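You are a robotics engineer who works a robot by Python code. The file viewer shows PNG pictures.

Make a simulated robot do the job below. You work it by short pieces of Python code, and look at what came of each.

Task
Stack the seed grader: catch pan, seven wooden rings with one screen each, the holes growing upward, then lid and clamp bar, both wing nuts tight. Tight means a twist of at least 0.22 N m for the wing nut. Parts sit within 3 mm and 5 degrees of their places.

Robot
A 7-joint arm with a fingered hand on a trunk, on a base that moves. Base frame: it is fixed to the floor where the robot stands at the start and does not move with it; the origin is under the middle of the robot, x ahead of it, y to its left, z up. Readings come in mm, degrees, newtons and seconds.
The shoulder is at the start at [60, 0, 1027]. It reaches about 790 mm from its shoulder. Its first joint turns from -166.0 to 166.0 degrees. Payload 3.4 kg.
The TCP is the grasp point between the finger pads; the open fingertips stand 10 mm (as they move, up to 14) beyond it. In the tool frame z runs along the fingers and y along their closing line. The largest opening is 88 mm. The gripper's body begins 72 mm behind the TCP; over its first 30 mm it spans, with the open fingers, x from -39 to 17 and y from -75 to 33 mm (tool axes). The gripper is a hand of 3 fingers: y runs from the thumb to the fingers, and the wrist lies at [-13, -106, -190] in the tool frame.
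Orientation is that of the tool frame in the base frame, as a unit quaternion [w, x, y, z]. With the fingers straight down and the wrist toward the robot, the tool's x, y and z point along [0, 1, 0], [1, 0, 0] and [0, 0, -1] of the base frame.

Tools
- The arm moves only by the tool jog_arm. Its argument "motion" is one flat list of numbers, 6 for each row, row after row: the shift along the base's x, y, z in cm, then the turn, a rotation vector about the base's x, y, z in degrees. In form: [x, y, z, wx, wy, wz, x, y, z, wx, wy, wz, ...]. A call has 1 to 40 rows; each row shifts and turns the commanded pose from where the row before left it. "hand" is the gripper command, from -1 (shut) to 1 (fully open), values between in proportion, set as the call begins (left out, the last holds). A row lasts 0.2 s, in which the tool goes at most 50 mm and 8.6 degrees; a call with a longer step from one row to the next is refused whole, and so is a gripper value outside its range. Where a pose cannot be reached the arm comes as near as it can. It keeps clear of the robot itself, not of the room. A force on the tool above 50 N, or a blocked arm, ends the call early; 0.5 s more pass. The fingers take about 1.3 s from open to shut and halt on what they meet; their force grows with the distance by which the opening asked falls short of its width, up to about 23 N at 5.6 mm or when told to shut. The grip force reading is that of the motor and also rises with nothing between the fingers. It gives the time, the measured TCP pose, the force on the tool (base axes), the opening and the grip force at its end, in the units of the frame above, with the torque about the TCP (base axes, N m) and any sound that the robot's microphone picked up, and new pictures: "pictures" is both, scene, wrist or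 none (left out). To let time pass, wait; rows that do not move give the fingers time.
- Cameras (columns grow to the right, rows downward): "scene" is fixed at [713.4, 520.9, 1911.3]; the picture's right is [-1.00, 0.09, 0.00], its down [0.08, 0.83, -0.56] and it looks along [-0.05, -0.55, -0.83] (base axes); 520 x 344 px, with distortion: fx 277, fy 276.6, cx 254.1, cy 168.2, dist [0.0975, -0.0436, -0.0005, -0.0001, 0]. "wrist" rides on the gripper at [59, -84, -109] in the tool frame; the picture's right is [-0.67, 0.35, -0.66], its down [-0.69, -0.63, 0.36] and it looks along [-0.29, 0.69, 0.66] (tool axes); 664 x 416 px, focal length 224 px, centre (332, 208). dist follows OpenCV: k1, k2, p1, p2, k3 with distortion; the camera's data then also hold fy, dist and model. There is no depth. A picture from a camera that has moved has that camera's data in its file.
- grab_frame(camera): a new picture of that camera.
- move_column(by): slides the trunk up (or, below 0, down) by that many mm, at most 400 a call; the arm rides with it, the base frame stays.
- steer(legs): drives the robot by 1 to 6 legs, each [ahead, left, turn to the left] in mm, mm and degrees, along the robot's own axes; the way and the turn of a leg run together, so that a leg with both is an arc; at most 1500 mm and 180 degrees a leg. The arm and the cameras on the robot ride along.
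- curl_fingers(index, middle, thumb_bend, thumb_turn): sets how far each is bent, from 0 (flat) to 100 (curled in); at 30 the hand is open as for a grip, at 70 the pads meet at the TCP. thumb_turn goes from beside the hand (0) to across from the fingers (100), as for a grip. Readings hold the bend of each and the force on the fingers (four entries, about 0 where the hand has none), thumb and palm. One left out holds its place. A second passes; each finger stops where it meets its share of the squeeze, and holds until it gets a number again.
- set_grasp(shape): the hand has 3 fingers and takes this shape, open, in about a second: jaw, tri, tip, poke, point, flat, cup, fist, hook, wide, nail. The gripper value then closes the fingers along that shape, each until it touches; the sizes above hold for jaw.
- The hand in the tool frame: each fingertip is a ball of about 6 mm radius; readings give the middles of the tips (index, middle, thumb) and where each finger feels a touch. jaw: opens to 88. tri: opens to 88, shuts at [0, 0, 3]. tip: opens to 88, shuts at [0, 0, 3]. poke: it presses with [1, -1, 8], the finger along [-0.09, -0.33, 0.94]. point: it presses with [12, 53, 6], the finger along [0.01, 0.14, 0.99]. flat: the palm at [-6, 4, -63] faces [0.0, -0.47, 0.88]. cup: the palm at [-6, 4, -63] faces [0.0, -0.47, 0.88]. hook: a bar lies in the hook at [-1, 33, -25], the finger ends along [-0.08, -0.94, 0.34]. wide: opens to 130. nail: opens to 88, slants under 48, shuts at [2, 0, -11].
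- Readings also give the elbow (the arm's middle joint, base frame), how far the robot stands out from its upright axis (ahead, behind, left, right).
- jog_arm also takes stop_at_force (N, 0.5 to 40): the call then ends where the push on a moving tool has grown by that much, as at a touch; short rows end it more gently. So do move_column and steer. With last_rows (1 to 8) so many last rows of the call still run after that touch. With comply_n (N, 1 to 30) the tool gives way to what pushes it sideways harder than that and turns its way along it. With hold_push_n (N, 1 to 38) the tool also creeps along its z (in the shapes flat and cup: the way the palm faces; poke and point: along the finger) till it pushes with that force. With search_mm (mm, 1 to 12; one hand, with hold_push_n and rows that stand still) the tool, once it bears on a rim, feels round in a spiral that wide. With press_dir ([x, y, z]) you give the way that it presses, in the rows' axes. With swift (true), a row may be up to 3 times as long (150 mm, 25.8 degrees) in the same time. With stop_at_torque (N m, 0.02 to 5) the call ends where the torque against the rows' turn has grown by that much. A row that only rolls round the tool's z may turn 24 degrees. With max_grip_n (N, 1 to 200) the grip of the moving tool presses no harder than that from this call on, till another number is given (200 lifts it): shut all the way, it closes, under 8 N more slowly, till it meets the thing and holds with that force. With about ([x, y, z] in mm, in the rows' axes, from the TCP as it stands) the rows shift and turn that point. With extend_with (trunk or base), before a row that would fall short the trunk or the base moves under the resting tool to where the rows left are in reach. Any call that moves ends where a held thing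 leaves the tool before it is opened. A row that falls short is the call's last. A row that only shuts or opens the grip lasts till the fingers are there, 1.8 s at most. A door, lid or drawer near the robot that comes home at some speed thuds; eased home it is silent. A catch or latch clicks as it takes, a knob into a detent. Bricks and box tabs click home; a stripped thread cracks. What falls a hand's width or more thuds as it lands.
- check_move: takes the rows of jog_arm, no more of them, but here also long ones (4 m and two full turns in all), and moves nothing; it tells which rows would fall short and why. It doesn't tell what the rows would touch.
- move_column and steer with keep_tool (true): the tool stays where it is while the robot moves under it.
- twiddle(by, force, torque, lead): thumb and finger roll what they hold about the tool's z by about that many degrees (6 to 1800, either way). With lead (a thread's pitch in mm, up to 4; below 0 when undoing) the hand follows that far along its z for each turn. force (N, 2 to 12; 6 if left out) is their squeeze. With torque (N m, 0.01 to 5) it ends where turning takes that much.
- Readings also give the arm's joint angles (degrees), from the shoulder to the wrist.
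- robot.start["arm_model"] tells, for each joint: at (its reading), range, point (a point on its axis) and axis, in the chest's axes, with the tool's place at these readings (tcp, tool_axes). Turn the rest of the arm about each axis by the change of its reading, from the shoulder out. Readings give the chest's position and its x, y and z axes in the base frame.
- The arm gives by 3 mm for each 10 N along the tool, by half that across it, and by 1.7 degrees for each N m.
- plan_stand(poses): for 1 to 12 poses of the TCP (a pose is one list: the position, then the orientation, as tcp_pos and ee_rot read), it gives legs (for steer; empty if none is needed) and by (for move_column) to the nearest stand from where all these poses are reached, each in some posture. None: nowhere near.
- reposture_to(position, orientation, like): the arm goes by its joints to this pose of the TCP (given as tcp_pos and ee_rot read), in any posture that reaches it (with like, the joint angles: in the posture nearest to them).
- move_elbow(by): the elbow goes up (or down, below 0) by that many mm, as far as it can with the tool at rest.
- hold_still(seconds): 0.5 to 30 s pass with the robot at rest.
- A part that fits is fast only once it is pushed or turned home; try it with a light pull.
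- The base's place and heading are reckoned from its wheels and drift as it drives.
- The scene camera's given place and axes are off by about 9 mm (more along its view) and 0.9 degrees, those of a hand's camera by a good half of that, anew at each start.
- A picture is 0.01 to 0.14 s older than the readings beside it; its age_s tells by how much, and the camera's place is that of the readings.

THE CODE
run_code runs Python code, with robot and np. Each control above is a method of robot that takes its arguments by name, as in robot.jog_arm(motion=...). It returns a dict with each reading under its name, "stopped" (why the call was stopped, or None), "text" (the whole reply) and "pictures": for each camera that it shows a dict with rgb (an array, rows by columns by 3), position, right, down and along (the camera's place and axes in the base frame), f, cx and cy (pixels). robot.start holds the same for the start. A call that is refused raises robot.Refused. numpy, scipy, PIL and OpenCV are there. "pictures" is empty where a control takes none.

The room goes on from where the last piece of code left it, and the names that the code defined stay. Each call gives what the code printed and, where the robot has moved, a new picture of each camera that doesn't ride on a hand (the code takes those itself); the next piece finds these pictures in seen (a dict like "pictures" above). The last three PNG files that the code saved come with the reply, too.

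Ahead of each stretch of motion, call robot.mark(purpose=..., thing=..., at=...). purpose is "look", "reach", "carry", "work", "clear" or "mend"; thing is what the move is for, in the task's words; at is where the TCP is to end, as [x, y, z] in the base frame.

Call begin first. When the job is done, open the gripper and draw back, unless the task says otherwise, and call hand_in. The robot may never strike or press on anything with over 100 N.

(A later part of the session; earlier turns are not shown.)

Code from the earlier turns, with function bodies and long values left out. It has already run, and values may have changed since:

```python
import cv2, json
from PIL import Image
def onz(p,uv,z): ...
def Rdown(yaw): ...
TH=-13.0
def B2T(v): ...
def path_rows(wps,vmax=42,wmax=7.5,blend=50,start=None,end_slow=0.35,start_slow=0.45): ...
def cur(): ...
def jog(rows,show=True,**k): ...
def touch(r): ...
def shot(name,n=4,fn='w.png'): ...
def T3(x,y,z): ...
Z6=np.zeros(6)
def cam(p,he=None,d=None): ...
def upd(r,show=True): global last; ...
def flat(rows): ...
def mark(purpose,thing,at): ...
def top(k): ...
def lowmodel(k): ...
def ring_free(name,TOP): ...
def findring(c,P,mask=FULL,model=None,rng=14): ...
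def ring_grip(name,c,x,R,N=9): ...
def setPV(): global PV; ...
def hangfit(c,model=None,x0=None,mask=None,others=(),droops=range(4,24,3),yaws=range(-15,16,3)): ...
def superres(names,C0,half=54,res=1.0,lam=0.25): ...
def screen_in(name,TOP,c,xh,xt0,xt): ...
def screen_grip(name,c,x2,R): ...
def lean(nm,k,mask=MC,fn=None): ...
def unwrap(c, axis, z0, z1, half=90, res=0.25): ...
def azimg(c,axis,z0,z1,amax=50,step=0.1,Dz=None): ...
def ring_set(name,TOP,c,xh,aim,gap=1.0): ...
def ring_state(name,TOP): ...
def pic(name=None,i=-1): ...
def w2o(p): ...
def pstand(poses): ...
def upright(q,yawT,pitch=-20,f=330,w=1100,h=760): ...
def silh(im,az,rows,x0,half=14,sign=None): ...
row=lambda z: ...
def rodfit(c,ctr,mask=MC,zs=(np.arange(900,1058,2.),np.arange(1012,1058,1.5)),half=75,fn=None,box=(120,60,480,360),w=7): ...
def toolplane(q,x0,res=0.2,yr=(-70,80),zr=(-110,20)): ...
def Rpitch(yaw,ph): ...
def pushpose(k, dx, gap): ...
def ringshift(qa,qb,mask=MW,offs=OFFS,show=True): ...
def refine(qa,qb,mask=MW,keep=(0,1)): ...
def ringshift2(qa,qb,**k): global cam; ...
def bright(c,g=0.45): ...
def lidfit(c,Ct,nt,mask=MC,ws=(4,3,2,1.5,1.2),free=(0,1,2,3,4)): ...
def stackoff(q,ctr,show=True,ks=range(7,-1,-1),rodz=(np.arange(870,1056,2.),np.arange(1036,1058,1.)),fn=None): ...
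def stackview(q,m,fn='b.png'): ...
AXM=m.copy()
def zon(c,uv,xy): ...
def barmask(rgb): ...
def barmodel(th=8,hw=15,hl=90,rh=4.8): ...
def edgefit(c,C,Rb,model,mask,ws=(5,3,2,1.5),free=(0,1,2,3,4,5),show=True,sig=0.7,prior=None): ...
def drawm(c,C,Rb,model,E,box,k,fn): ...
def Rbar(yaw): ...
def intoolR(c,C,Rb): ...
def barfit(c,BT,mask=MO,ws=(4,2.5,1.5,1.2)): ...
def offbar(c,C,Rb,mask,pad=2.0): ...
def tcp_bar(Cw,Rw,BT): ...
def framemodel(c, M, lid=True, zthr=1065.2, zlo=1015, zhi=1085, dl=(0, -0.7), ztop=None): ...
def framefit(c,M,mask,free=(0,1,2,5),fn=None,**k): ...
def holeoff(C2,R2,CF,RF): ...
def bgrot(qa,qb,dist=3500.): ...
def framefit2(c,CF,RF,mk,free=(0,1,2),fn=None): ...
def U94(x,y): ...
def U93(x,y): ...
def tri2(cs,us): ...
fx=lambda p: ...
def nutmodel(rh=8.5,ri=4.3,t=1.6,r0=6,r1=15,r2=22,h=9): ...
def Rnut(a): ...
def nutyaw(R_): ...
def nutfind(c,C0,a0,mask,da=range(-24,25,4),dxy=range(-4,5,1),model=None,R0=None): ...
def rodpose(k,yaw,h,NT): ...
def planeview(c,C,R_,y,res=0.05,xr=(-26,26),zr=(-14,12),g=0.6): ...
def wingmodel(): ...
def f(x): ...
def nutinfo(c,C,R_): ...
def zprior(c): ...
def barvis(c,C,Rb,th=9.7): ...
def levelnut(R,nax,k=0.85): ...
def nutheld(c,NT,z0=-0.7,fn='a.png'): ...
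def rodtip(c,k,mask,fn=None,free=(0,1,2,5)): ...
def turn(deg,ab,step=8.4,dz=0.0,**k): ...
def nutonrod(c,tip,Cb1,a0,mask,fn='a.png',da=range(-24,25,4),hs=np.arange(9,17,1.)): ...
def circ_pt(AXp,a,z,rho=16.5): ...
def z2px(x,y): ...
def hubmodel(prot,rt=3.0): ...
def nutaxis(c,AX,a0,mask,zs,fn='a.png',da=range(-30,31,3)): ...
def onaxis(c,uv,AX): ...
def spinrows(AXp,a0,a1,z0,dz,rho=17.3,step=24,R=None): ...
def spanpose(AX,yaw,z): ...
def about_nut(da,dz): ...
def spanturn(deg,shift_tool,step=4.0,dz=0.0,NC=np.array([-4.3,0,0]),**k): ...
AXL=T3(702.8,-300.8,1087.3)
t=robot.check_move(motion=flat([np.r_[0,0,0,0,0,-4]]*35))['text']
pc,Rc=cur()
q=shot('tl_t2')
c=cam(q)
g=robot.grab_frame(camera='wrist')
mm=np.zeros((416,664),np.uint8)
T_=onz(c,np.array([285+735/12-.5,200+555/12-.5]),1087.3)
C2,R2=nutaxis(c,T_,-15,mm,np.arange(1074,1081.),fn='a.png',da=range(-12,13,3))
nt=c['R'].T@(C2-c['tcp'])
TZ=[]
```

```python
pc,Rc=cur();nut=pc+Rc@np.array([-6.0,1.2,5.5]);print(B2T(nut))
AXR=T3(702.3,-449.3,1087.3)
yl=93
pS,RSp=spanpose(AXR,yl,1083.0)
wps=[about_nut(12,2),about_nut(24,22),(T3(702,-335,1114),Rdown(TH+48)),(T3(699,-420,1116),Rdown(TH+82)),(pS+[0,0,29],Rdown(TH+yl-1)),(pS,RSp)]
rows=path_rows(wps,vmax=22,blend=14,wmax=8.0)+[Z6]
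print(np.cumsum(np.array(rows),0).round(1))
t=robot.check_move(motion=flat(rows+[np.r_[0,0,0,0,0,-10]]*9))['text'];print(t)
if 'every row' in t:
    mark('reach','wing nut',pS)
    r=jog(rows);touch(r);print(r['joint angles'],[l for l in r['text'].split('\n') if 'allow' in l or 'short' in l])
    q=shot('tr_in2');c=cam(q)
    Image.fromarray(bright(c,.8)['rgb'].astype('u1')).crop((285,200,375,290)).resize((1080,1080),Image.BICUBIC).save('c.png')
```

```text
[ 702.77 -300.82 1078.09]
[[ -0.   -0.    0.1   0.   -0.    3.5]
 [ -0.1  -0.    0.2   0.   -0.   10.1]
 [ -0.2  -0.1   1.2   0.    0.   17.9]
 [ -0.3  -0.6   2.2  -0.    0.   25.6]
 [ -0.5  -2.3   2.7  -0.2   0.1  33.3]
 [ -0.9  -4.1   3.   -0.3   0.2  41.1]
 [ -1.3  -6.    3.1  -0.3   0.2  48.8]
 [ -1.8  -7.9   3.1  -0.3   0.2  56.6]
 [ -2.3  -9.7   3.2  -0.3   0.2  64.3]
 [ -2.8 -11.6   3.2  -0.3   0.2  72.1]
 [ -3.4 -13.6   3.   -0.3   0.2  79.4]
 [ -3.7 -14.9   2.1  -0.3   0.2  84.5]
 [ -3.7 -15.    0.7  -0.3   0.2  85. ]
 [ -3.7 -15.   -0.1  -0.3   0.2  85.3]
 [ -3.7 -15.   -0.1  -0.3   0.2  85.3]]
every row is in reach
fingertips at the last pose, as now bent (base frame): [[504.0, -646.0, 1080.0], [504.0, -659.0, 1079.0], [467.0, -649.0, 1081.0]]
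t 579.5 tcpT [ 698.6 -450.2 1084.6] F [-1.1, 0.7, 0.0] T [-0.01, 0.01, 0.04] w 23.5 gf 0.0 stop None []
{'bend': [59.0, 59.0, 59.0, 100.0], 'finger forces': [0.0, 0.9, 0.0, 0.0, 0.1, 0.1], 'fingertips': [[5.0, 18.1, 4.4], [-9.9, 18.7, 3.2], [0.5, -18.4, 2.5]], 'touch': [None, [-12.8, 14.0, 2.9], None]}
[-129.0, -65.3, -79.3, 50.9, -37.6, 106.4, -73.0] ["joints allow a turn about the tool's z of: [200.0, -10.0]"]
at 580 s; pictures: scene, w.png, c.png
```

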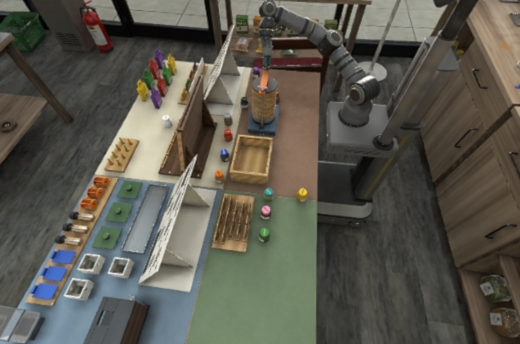

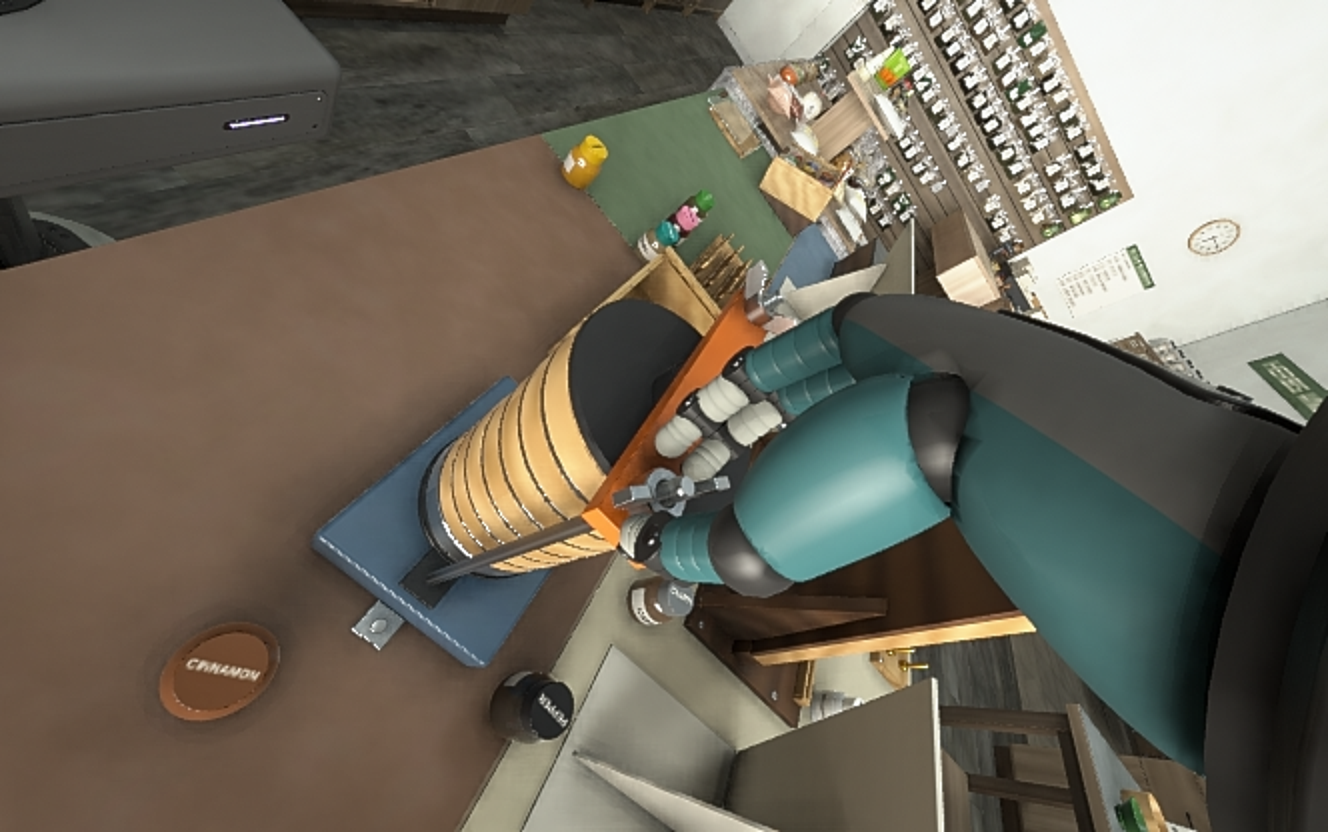

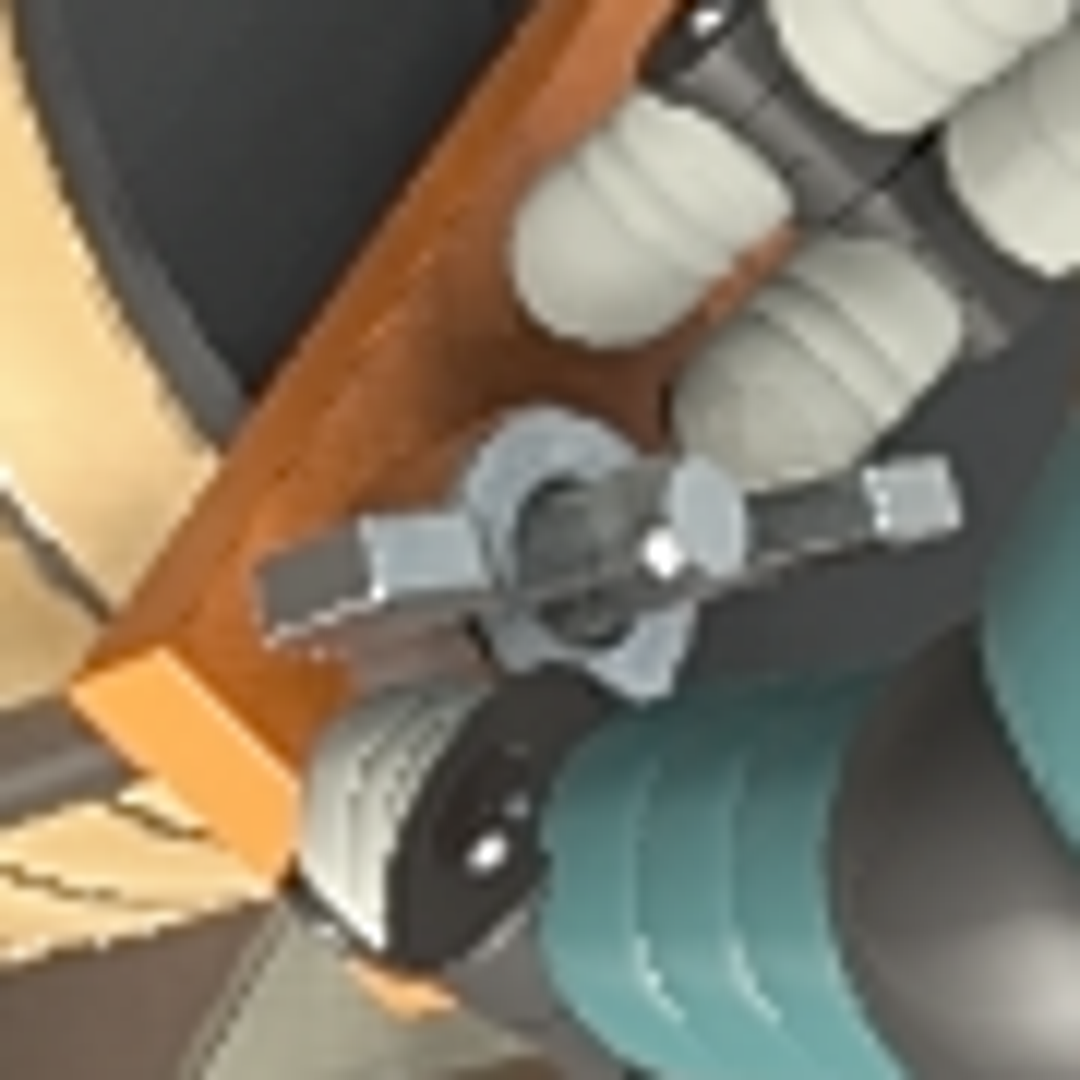

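```python
T_=onz(c,np.array([285+705/12-.5,200+517/12-.5]),1087.3);print(B2T(T_),c['R'].T@(T_-c['tcp']))
mm=np.zeros((416,664),np.uint8);cv2.fillPoly(mm,[np.array([[303,240],[330,230],[346,240],[366,235],[366,248],[340,259],[303,256]])],1)
C2,R2=nutaxis(c,T_,46,mm,np.arange(1074,1081.),fn=None,da=range(-12,13,3));nt=c['R'].T@(C2-c['tcp']);print(nt)
pc,Rc=cur();mark('work','wing nut',np.r_[AXR[:2],pc[2]-0.8])
r=spanturn(-90,[np.clip(nt[0]+4.5,-1,1),np.clip(nt[1]-0.8,-1,1),0.8],dz=-0.1,stop_at_torque=0.30)
TZ=[r['torque'][2]]
for i in range(2):
    r=upd(robot.hold_still(seconds=0.5));TZ.append(r['torque'][2]);print(r['finger forces'],r['fingertips'])
print(np.mean(TZ))
q=shot('tr_t2');c=cam(q)
Image.fromarray(bright(c,.8)['rgb'].astype('u1')).crop((285,200,375,290)).resize((1080,1080),Image.BICUBIC).save('c.png')
```

```text
[ 701.87 -447.78 1087.3 ] [-3.96  2.04 -3.69]
hub top on axis [ 701.9  -447.81 1077.4 ] wings 48.2
[-4.    2.01  6.22]
t 584.8 tcpT [ 699.8 -444.9 1082.2] F [-0.5, 2.6, 0.1] T [0.03, 0.05, 0.3] w 24.7 gf 0.0 stop stopped in row 20: the torque grew by the amount asked; the commanded pose is now the measured one []
{'bend': [59.0, 59.0, 59.0, 100.0], 'finger forces': [0.0, 9.6, 0.0, 0.1, 7.7, 0.0], 'fingertips': [[5.0, 18.1, 4.4], [-8.7, 17.5, 2.6], [-0.9, -19.9, 2.3]], 'touch': [None, [-12.1, 17.2, 2.5], [1.9, -17.9, 1.9]]}
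['joint angles: [-94.8, -44.4, -78.1, 94.8, -40.0, 57.9, -4.9]', "joints allow a turn about the tool's z of: [130.0, -80.0]", 'stopped in row 20: the torque grew by the amount asked; the commanded pose is now the measured one']
yaw 21.7 twist about nut 0.300
t 585.3 tcpT [ 699.9 -445.  1082.5] F [-0.8, 1.4, -0.2] T [0.0, 0.02, 0.39] w 23.4 gf 0.0 stop None []
[0.1, 10.8, 0.0, 0.0, 9.1, 0.0] [[5.0, 18.1, 4.4], [-8.7, 17.5, 2.6], [-0.7, -20.7, 3.1]]
t 585.8 tcpT [ 699.8 -445.  1082.6] F [-1.2, 1.3, 0.1] T [0.04, 0.02, 0.4] w 23.3 gf 0.1 stop None []
[0.1, 11.5, 0.0, 0.1, 10.2, 0.1] [[5.0, 18.1, 4.4], [-8.7, 17.5, 2.6], [-1.6, -18.7, 3.4]]
0.3633333333333333
at 586 s; pictures: scene, w.png, c.png
```

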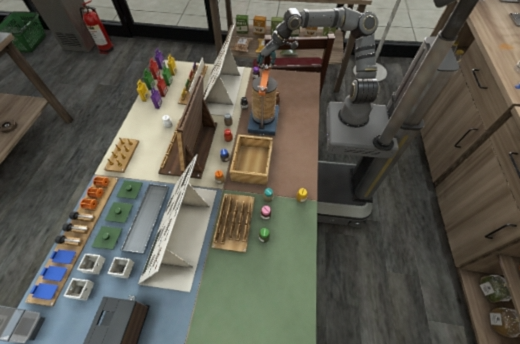

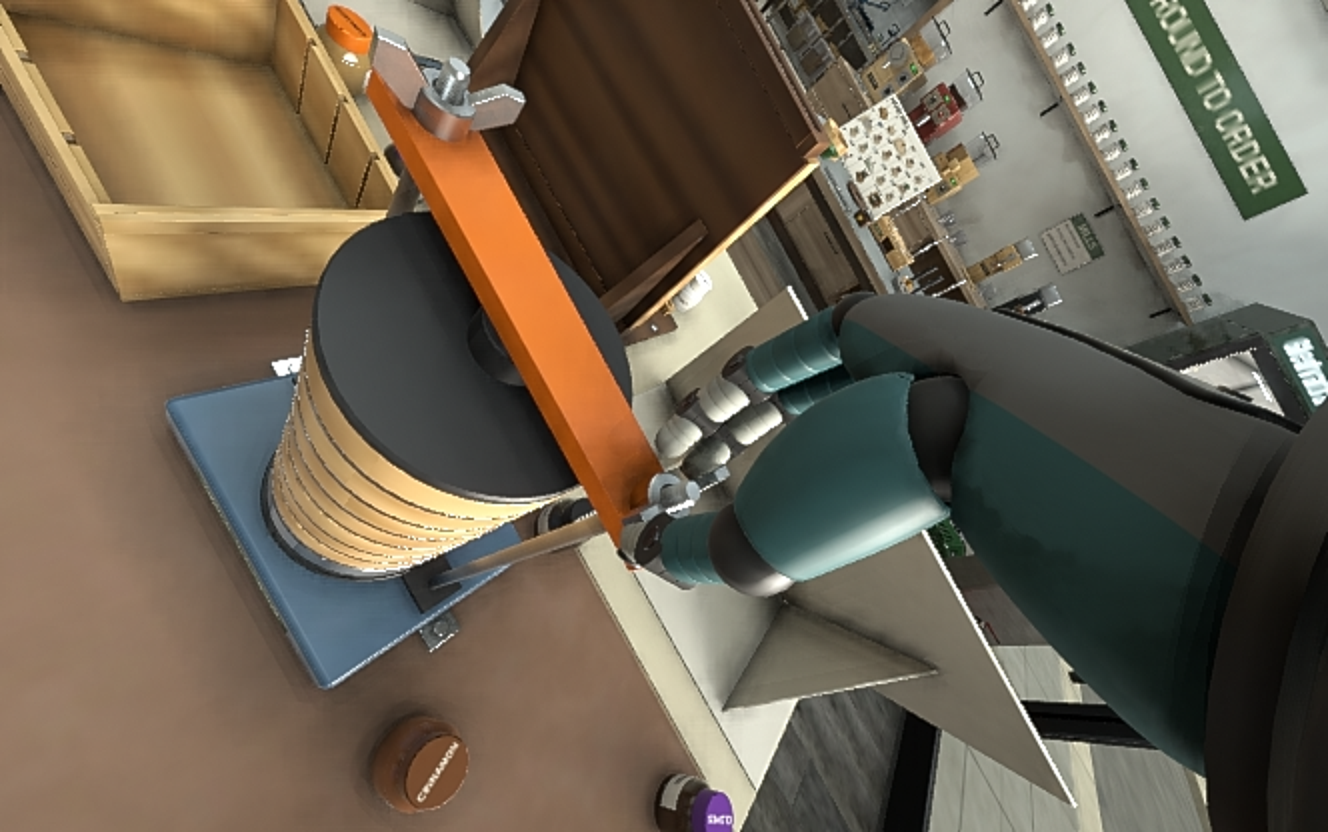

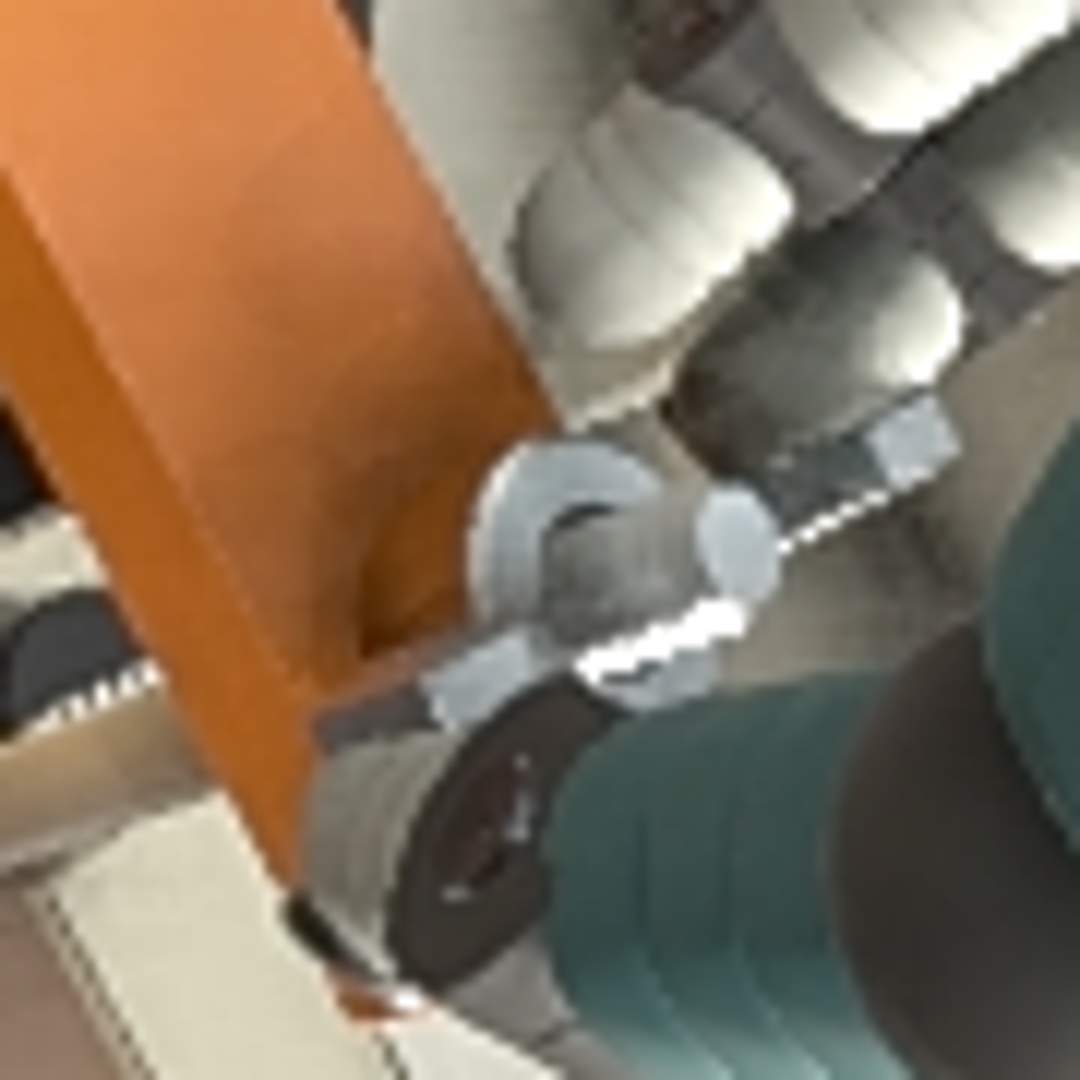

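```python
T_=onz(c,np.array([285+737/12-.5,200+545/12-.5]),1087.3);print(B2T(T_),c['R'].T@(T_-c['tcp']))
mm=np.zeros((416,664),np.uint8);cv2.fillPoly(mm,[np.array([[310,240],[330,232],[346,238],[366,230],[366,242],[345,259],[310,264]])],1)
C2,R2=nutaxis(c,T_,-9,mm,np.arange(1074,1081.),fn=None,da=range(-12,13,3));nt=c['R'].T@(C2-c['tcp']);print(nt);WR=nutyaw(R2)
pc,Rc=cur();nut=pc+Rc@nt;print(B2T(nut))
AXL=T3(702.5,-301.0,1087.3);yl=-15.2+36+16
pS,RSp=spanpose(AXL,yl,1082.6)
wps=[about_nut(11,2),about_nut(15,24),(T3(700,-420,1114),Rdown(TH+yl)),(T3(700,-325,1114),RSp),(pS+[0,0,26],RSp),(pS,RSp)]
rows=path_rows(wps,vmax=30,blend=14,wmax=7.5)+[Z6]
print(np.cumsum(np.array(rows),0).round(1))
t=robot.check_move(motion=flat(rows+[np.r_[0,0,0,0,0,-10]]*8))['text'];print(t)
```

```text
[ 702.78 -449.59 1087.3 ] [-5.49  0.91 -5.14]
hub top on axis [ 702.86 -449.26 1076.58] wings -9.3
[-5.27  1.1   5.58]
[ 702.8  -449.36 1076.6 ]
[[-0.  -0.   0.1  0.  -0.   3.3]
 [-0.1 -0.   0.2  0.   0.   9.4]
 [-0.   0.2  2.3 -0.   0.  15. ]
 [ 0.6  2.7  3.1 -0.3 -0.  15.1]
 [ 1.3  5.5  3.2 -0.3 -0.  15.1]
 [ 1.9  8.3  3.2 -0.3 -0.  15.1]
 [ 2.6 11.1  3.2 -0.3 -0.  15.1]
 [ 3.2 13.8  2.6 -0.3 -0.  15.1]
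 [ 3.3 14.4  1.1 -0.3 -0.  15.1]
 [ 3.3 14.4  0.  -0.3 -0.  15.1]
 [ 3.3 14.4  0.  -0.3 -0.  15.1]]
every row is in reach
fingertips at the last pose, as now bent (base frame): [[537.0, -511.0, 1078.0], [525.0, -519.0, 1079.0], [511.0, -483.0, 1079.0]]
at 586 s; pictures: scene
```

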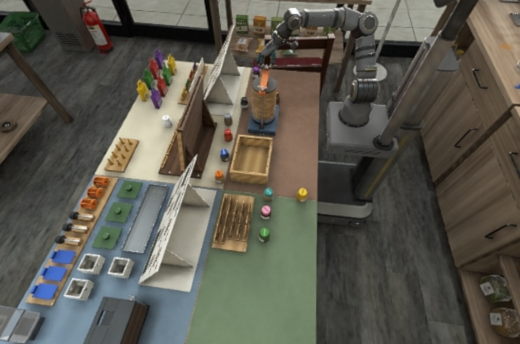

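```python
rows=path_rows(wps,vmax=22,blend=12,wmax=7.5)+[Z6]
mark('reach','wing nut',pS)
r=jog(rows);touch(r);print(r['joint angles'],[l for l in r['text'].split('\n') if 'allow' in l or 'short' in l])
q=shot('tl_in2');c=cam(q)
Image.fromarray(bright(c,.8)['rgb'].astype('u1')).crop((285,200,375,290)).resize((1080,1080),Image.BICUBIC).save('c.png')
mm=np.zeros((416,664),np.uint8);cv2.fillPoly(mm,[np.array([[303,236],[330,230],[346,240],[366,238],[366,253],[340,259],[303,256]])],1)
C2,R2=nutaxis(c,c['tcp']+c['R']@[-4.3,0.5,0],-15,mm,np.arange(1074,1081.),fn='a.png',da=range(-9,10,3));nt=c['R'].T@(C2-c['tcp']);print(nt)
```

```text
t 589.0 tcpT [ 699.4 -297.  1082.8] F [-0.6, 0.5, 0.2] T [-0.01, 0.0, -0.03] w 23.6 gf 0.0 stop None []
{'bend': [59.0, 59.0, 59.0, 100.0], 'finger forces': [0.1, 0.0, 0.0, 0.1, 0.0, 0.0], 'fingertips': [[5.0, 18.1, 4.4], [-8.7, 17.5, 2.6], [0.4, -19.1, 2.1]]}
[-113.8, -39.6, -81.2, 94.3, -37.4, 55.1, -2.5] ["joints allow a turn about the tool's z of: [110.0, -80.0]"]
hub top on axis [ 702.93 -300.42 1077.93] wings -13.6
[-4.59  0.29  4.57]
at 589 s; pictures: scene, w.png, c.png, a.png
```

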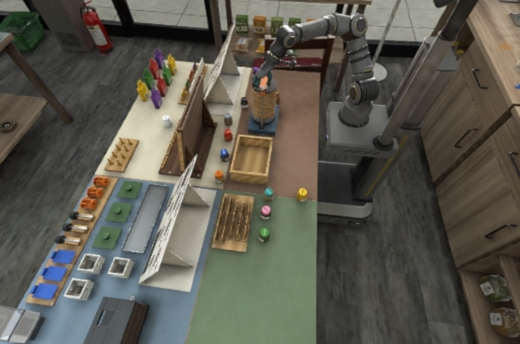

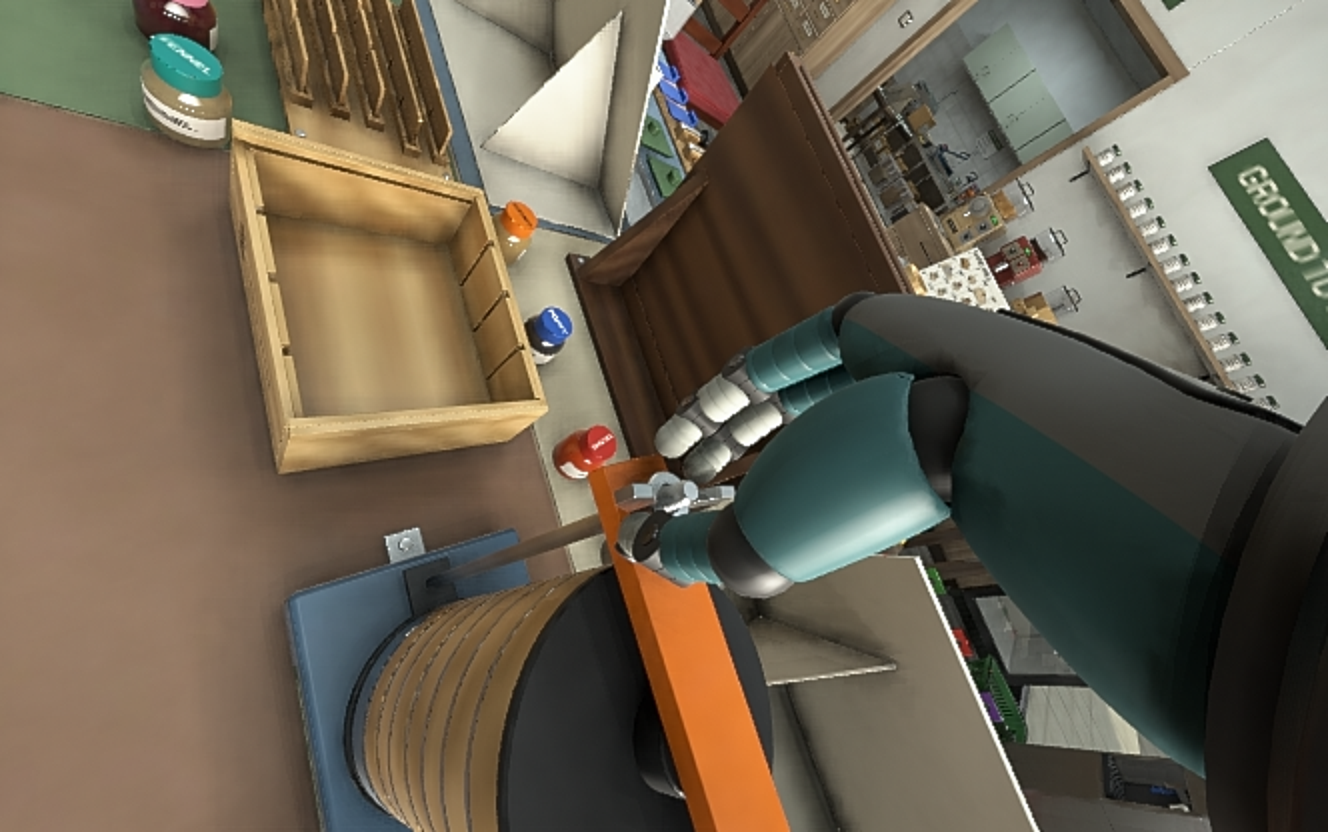

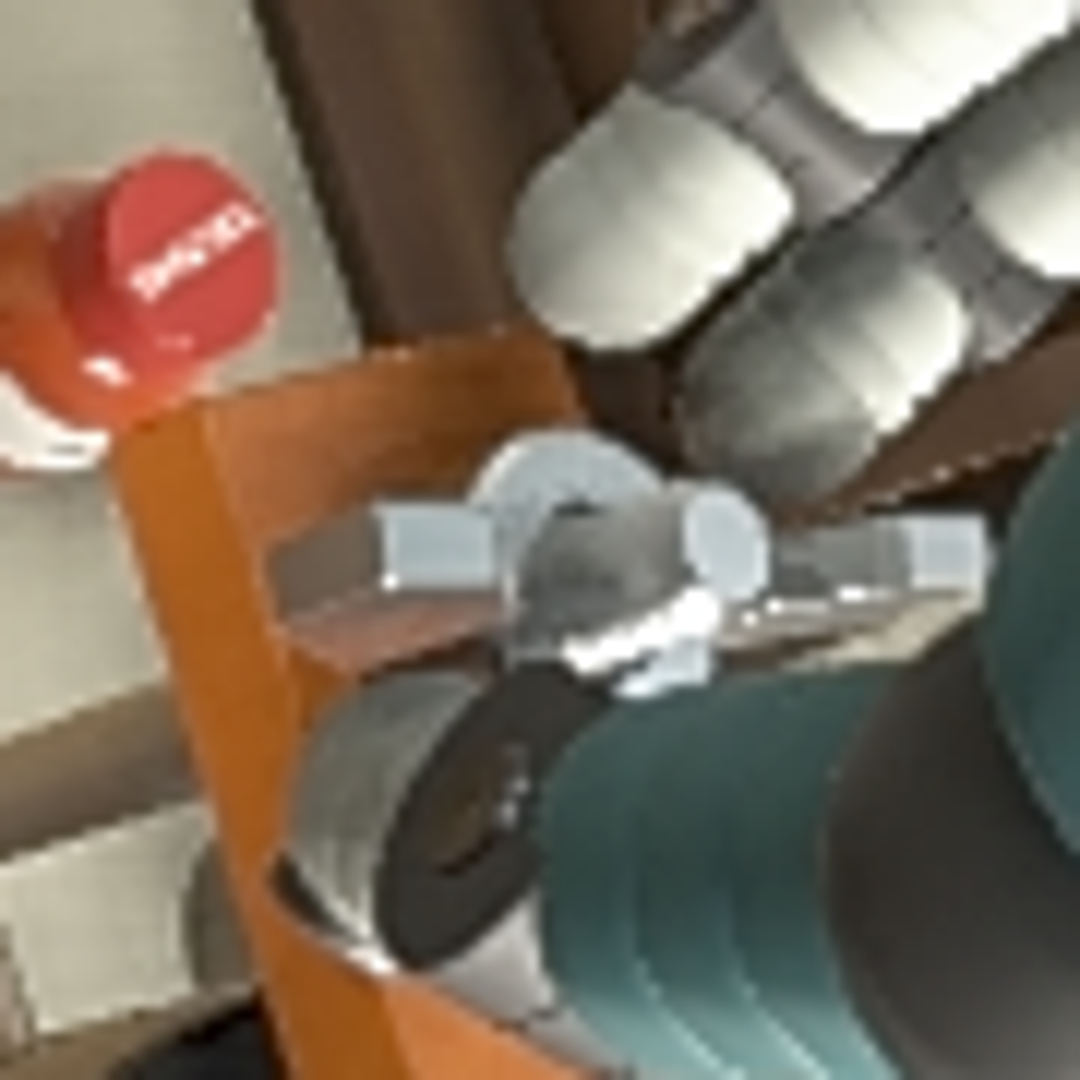

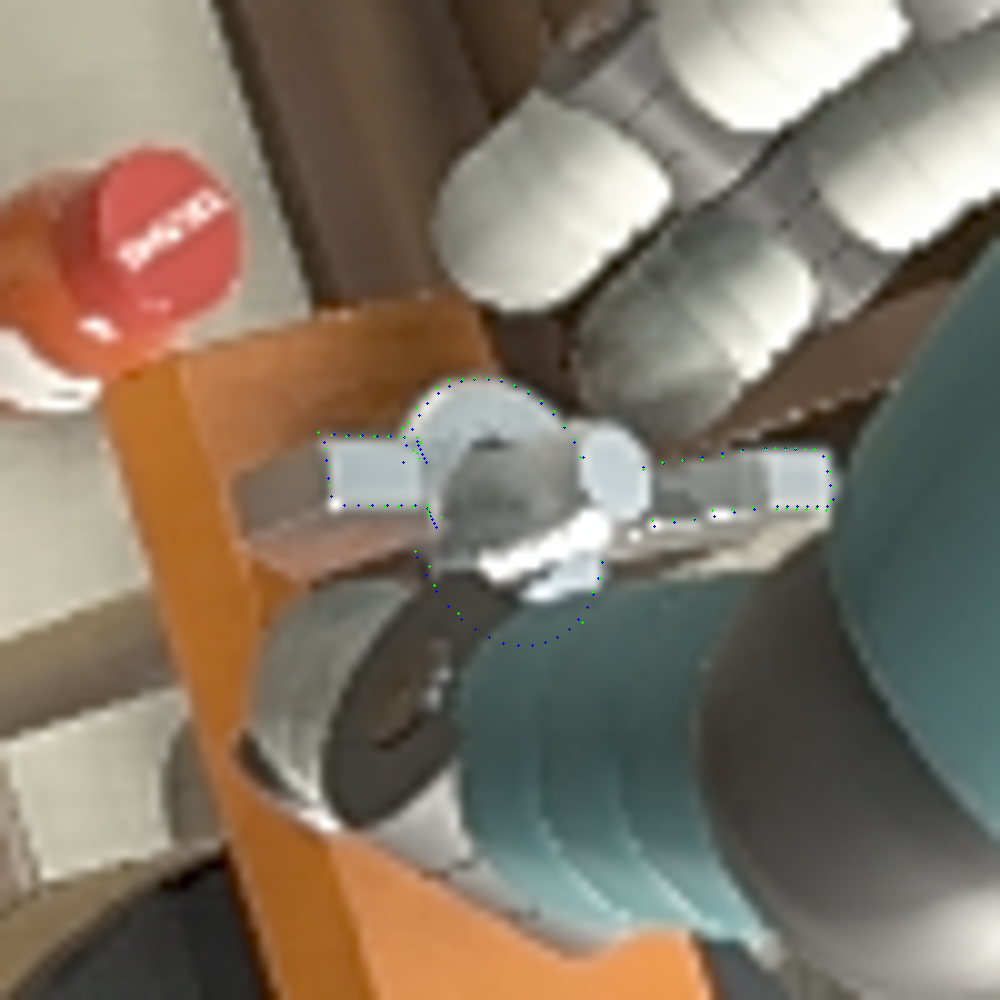

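```python
pc,Rc=cur();mark('work','wing nut',np.r_[AXL[:2],pc[2]])
r=spanturn(-75,[0,-0.5,0],step=3.0,stop_at_torque=0.29)
r=upd(robot.hold_still(seconds=0.5));print(r['finger forces'],r['fingertips'])
q=shot('tl_t3');c=cam(q)
Image.fromarray(bright(c,.8)['rgb'].astype('u1')).crop((285,200,375,290)).resize((1080,1080),Image.BICUBIC).save('c.png')
y=B2T(c['R'][:,1]);yw=np.degrees(np.arctan2(y[1],y[0]))
mm=np.zeros((416,664),np.uint8);cv2.fillPoly(mm,[np.array([[310,240],[330,232],[346,238],[366,230],[366,242],[345,259],[310,264]])],1)
C2,R2=nutaxis(c,c['tcp']+c['R']@[-5.3,1.0,0],yw-30,mm,np.arange(1074,1081.),fn='a.png',da=range(-12,13,3));nt=c['R'].T@(C2-c['tcp']);print(nt)
```

```text
t 591.8 tcpT [ 700.3 -294.6 1082.3] F [1.6, 0.9, 0.5] T [0.02, 0.02, 0.4] w 23.6 gf 0.0 stop stopped in row 11: the torque grew by the amount asked; the commanded pose is now the measured one []
{'bend': [59.0, 57.0, 59.0, 100.0], 'finger forces': [0.1, 11.2, 0.0, 0.0, 8.8, 0.0], 'fingertips': [[5.0, 18.1, 4.4], [-7.9, 18.8, 4.4], [-3.7, -20.6, 3.1]], 'touch': [None, [-10.7, 18.9, 4.1], [0.7, -19.4, 3.0]]}
['joint angles: [-109.5, -21.4, -83.8, 98.9, -37.3, 49.5, 27.0]', "joints allow a turn about the tool's z of: [80.0, -110.0]", 'stopped in row 11: the torque grew by the amount asked; the commanded pose is now the measured one']
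yaw 9.0 twist about nut 0.393
t 592.3 tcpT [ 700.4 -294.4 1082.1] F [1.8, 2.5, 0.4] T [0.02, -0.06, 0.52] w 24.6 gf 0.1 stop None []
[0.0, 13.9, 0.0, 0.0, 11.2, 0.0] [[5.0, 18.1, 4.4], [-9.1, 20.0, 3.6], [-2.9, -19.7, 1.8]]
hub top on axis [ 702.15 -300.08 1077.53] wings -17.1
[-5.84  0.6   4.46]
at 592 s; pictures: scene, w.png, c.png, a.png
```

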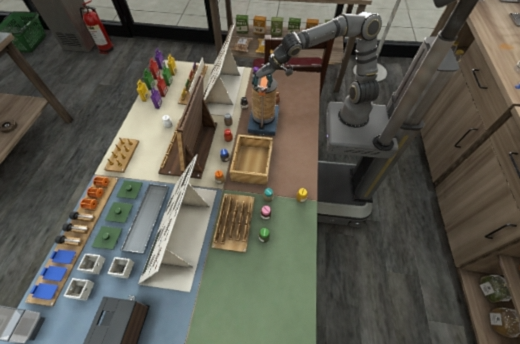

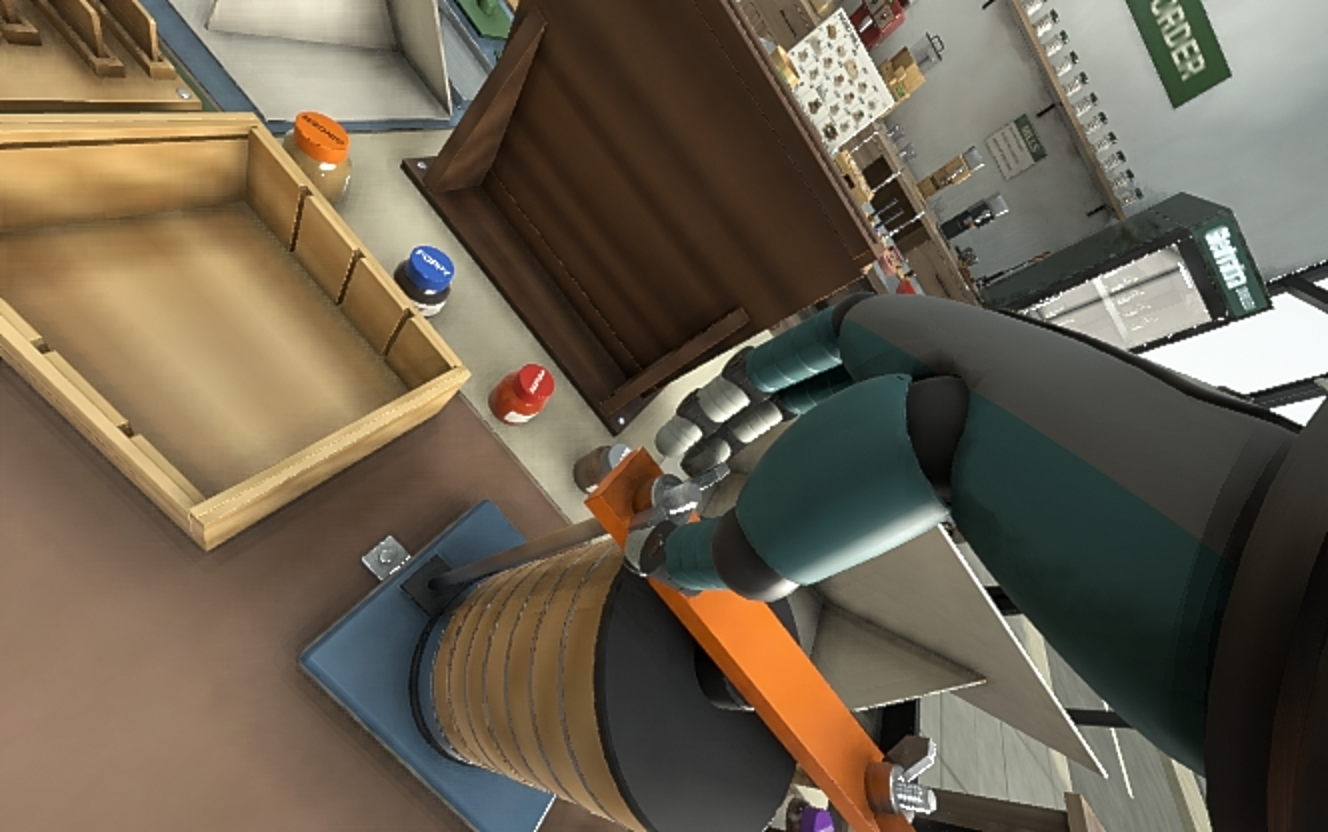

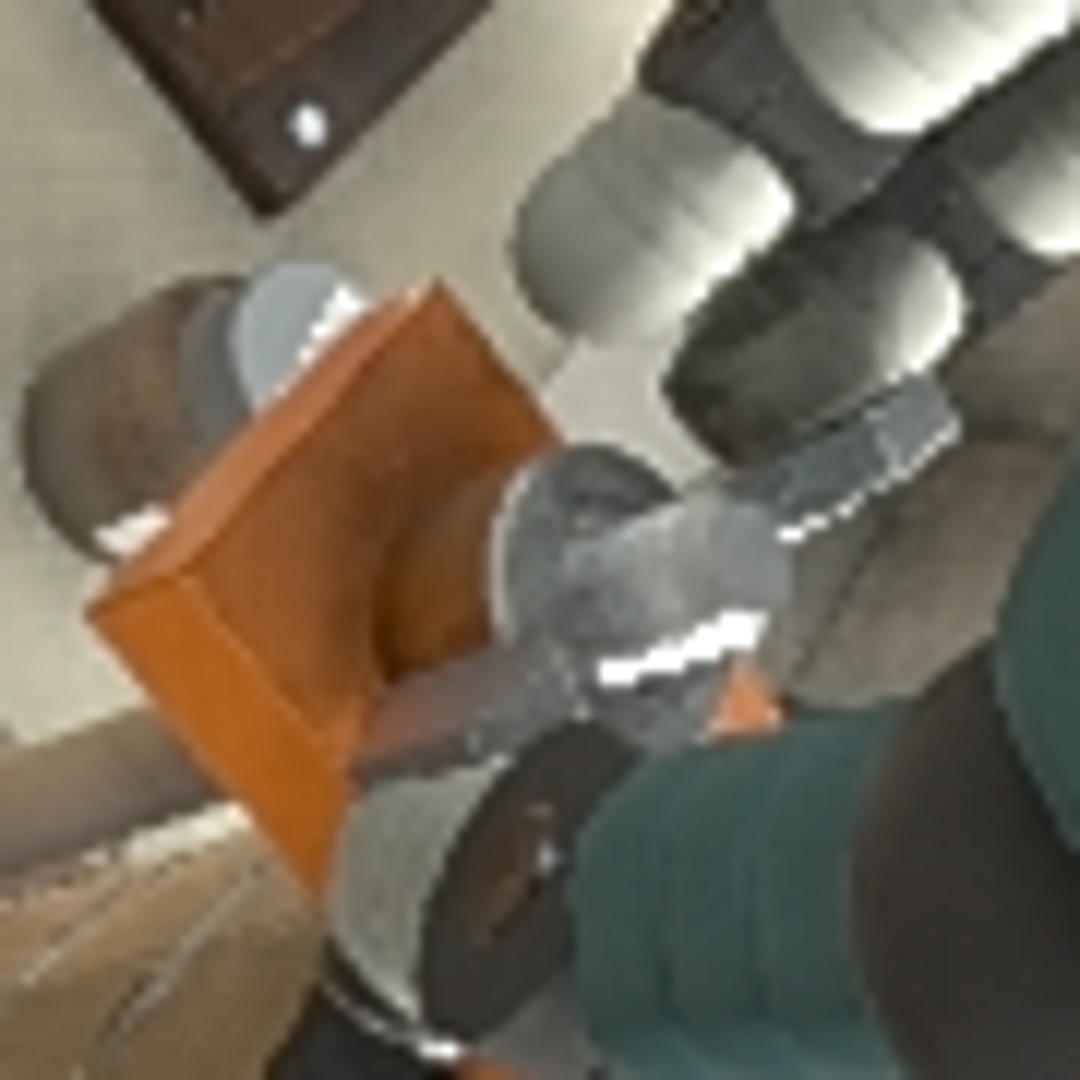

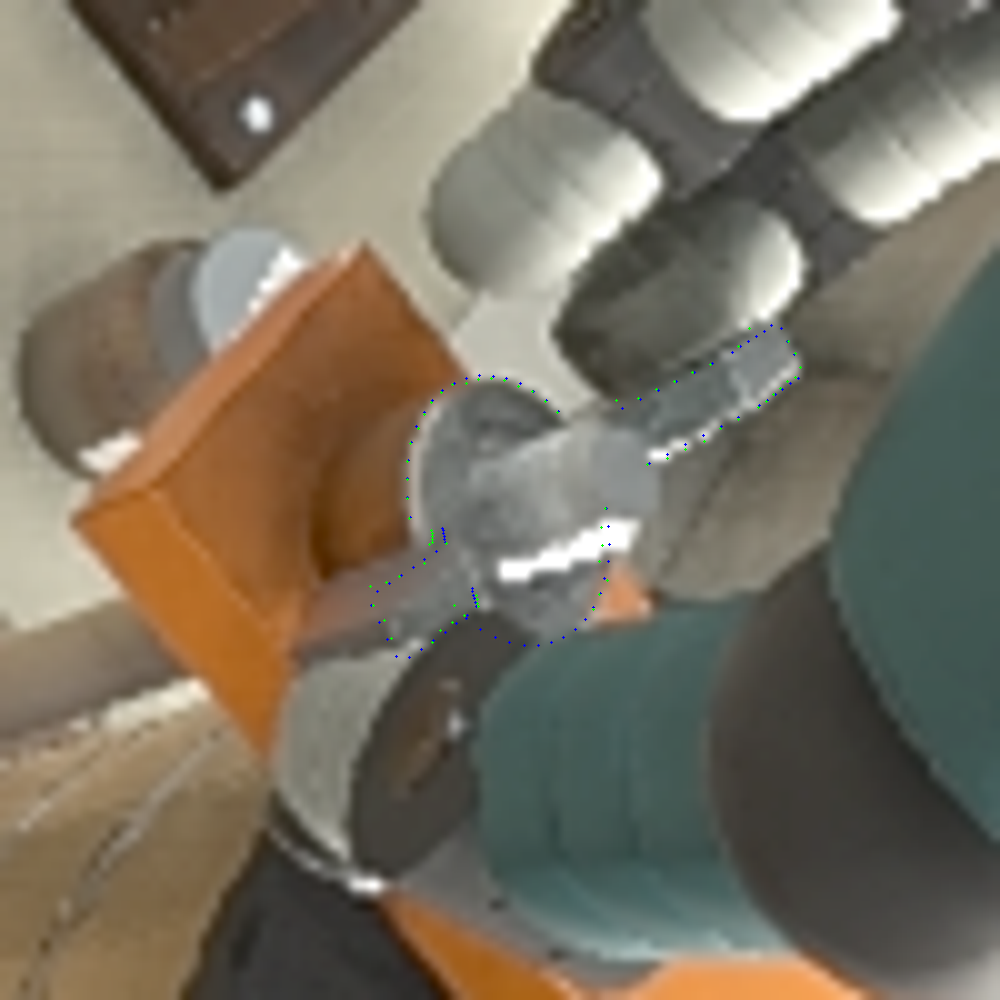

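```python
pc,Rc=cur();nut=pc+Rc@nt
pE=T3(570,-360,1125);RE=Rdown(TH+15)
wps=[about_nut(10,2),about_nut(13,26),(T3(665,-310,1130),Rdown(TH+20)),(pE,RE)]
rows=path_rows(wps,vmax=26,blend=16,wmax=7.5)+[Z6]*2
print(np.cumsum(np.array(rows),0).round(1))
t=robot.check_move(motion=flat(rows))['text'];print(t)
if 'every row' in t:
    mark('clear','wing nut',pE)
    r=jog(rows,hand=1);touch(r);print(r['text'])
    q=shot('final');c=cam(q)
```

```text
[[ -0.   -0.    0.1   0.   -0.    3.3]
 [ -0.1  -0.    0.4  -0.    0.    9.4]
 [ -0.3  -0.1   2.4   0.    0.   12.9]
 [ -2.2  -0.4   3.8  -0.1   0.1  11.9]
 [ -4.4  -0.9   4.7  -0.2   0.1  10.7]
 [ -6.8  -1.5   4.6  -0.2   0.1   9.6]
 [ -9.2  -2.1   4.5  -0.2   0.1   8.4]
 [-11.6  -2.8   4.4  -0.2   0.1   7.2]
 [-13.3  -3.2   4.3  -0.2   0.1   6.4]
 [-14.2  -3.4   4.3  -0.2   0.1   6. ]
 [-14.2  -3.4   4.3  -0.2   0.1   6. ]
 [-14.2  -3.4   4.3  -0.2   0.1   6. ]]
every row is in reach
fingertips at the last pose, as now bent (base frame): [[400.0, -527.0, 1122.0], [402.0, -541.0, 1122.0], [362.0, -536.0, 1124.0]]
t 594.9 tcpT [ 570.6 -360.8 1125.5] F [0.5, -0.2, 0.7] T [0.01, 0.02, -0.04] w 80.2 gf 0.0 stop None []
{'bend': [31.0, 30.0, 35.0, 97.0], 'finger forces': [0.0, 0.1, 0.1, 0.0, 0.0, 0.1], 'fingertips': [[5.2, 49.1, 2.2], [-9.8, 50.1, 4.3], [0.0, -50.2, 0.6]]}
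time_s: 594.9
tcp_pos: [382.1, -531.3, 1125.5]
ee_rot: [0.003, 0.697, 0.717, 0.002]
contact_force: [0.5, -0.2, 0.7]
mean force: [0.25, 0.21, -0.23]
torque: [0.01, 0.02, -0.04]
grip_width: 80.2
grasp_force: 0.0
shape: jaw
bend: [31.0, 30.0, 35.0, 97.0]
finger forces: [0.0, 0.1, 0.1, 0.0, 0.0, 0.1]
fingertips: [[5.2, 49.1, 2.2], [-9.8, 50.1, 4.3], [0.0, -50.2, 0.6]]
joint angles: [-69.5, -46.8, -38.7, 117.6, -41.7, 66.0, 23.2]
elbow: [-9.1, -647.5, 1226.0]
joints allow a turn about the tool's z of: [130.0, -120.0]
trunk travel left (down, up): [-503.0, 87.0]
robot x, y, heading: [7.2, -482.5, -11.9]
stands out: [440.0, 279.0, 271.0, 279.0]
chest position: [7.9, -480.8, 1030.4]
chest axes: [[0.9781, -0.2081, 0.0007], [0.2081, 0.9781, -0.0002], [-0.0006, 0.0004, 1.0]]
at 595 s; pictures: scene, w.png
```

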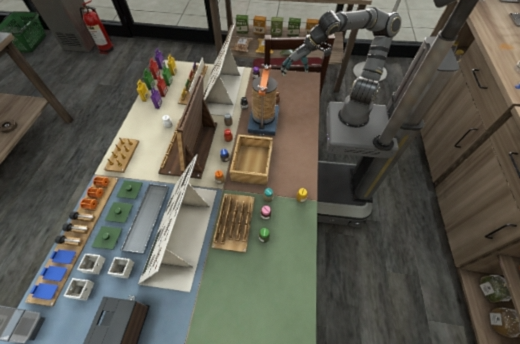

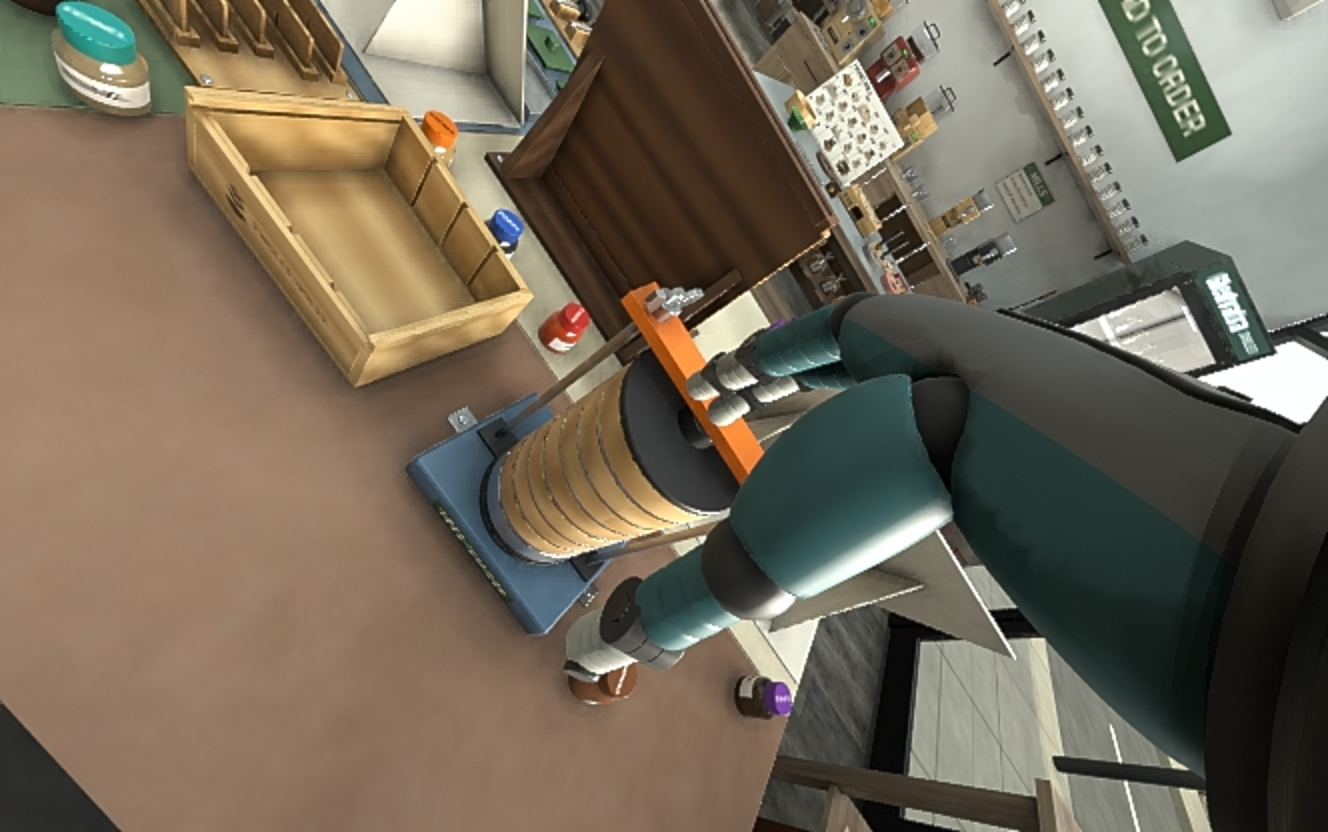

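```python
q=shot('final',n=6);c=cam(q)
try:
    out,m_=stackoff(q,AXM[:2],rodz=(np.arange(870,1050,2.),np.arange(870,990,2.)))
    stackview(q,m_,'b.png')
except Exception as e: print('err',e)
Image.fromarray(bright(c,.8)['rgb'].astype('u1')).crop((195,130,395,325)).resize((1200,1170),Image.BICUBIC).save('a.png')
```

```text
rods [ 702.1 -374.1] left rod drift per 100 mm 0.26
{7: [6.6, 0.6], 6: [-7.9, -0.6], 5: [0.9, -0.3], 4: [1.0, -0.6], 3: [0.1, -0.1], 2: [0.4, -0.3], 1: [-1.1, 0.5], 0: [-0.7, -0.2]}
at 598 s; pictures: w.png, b.png, a.png
```

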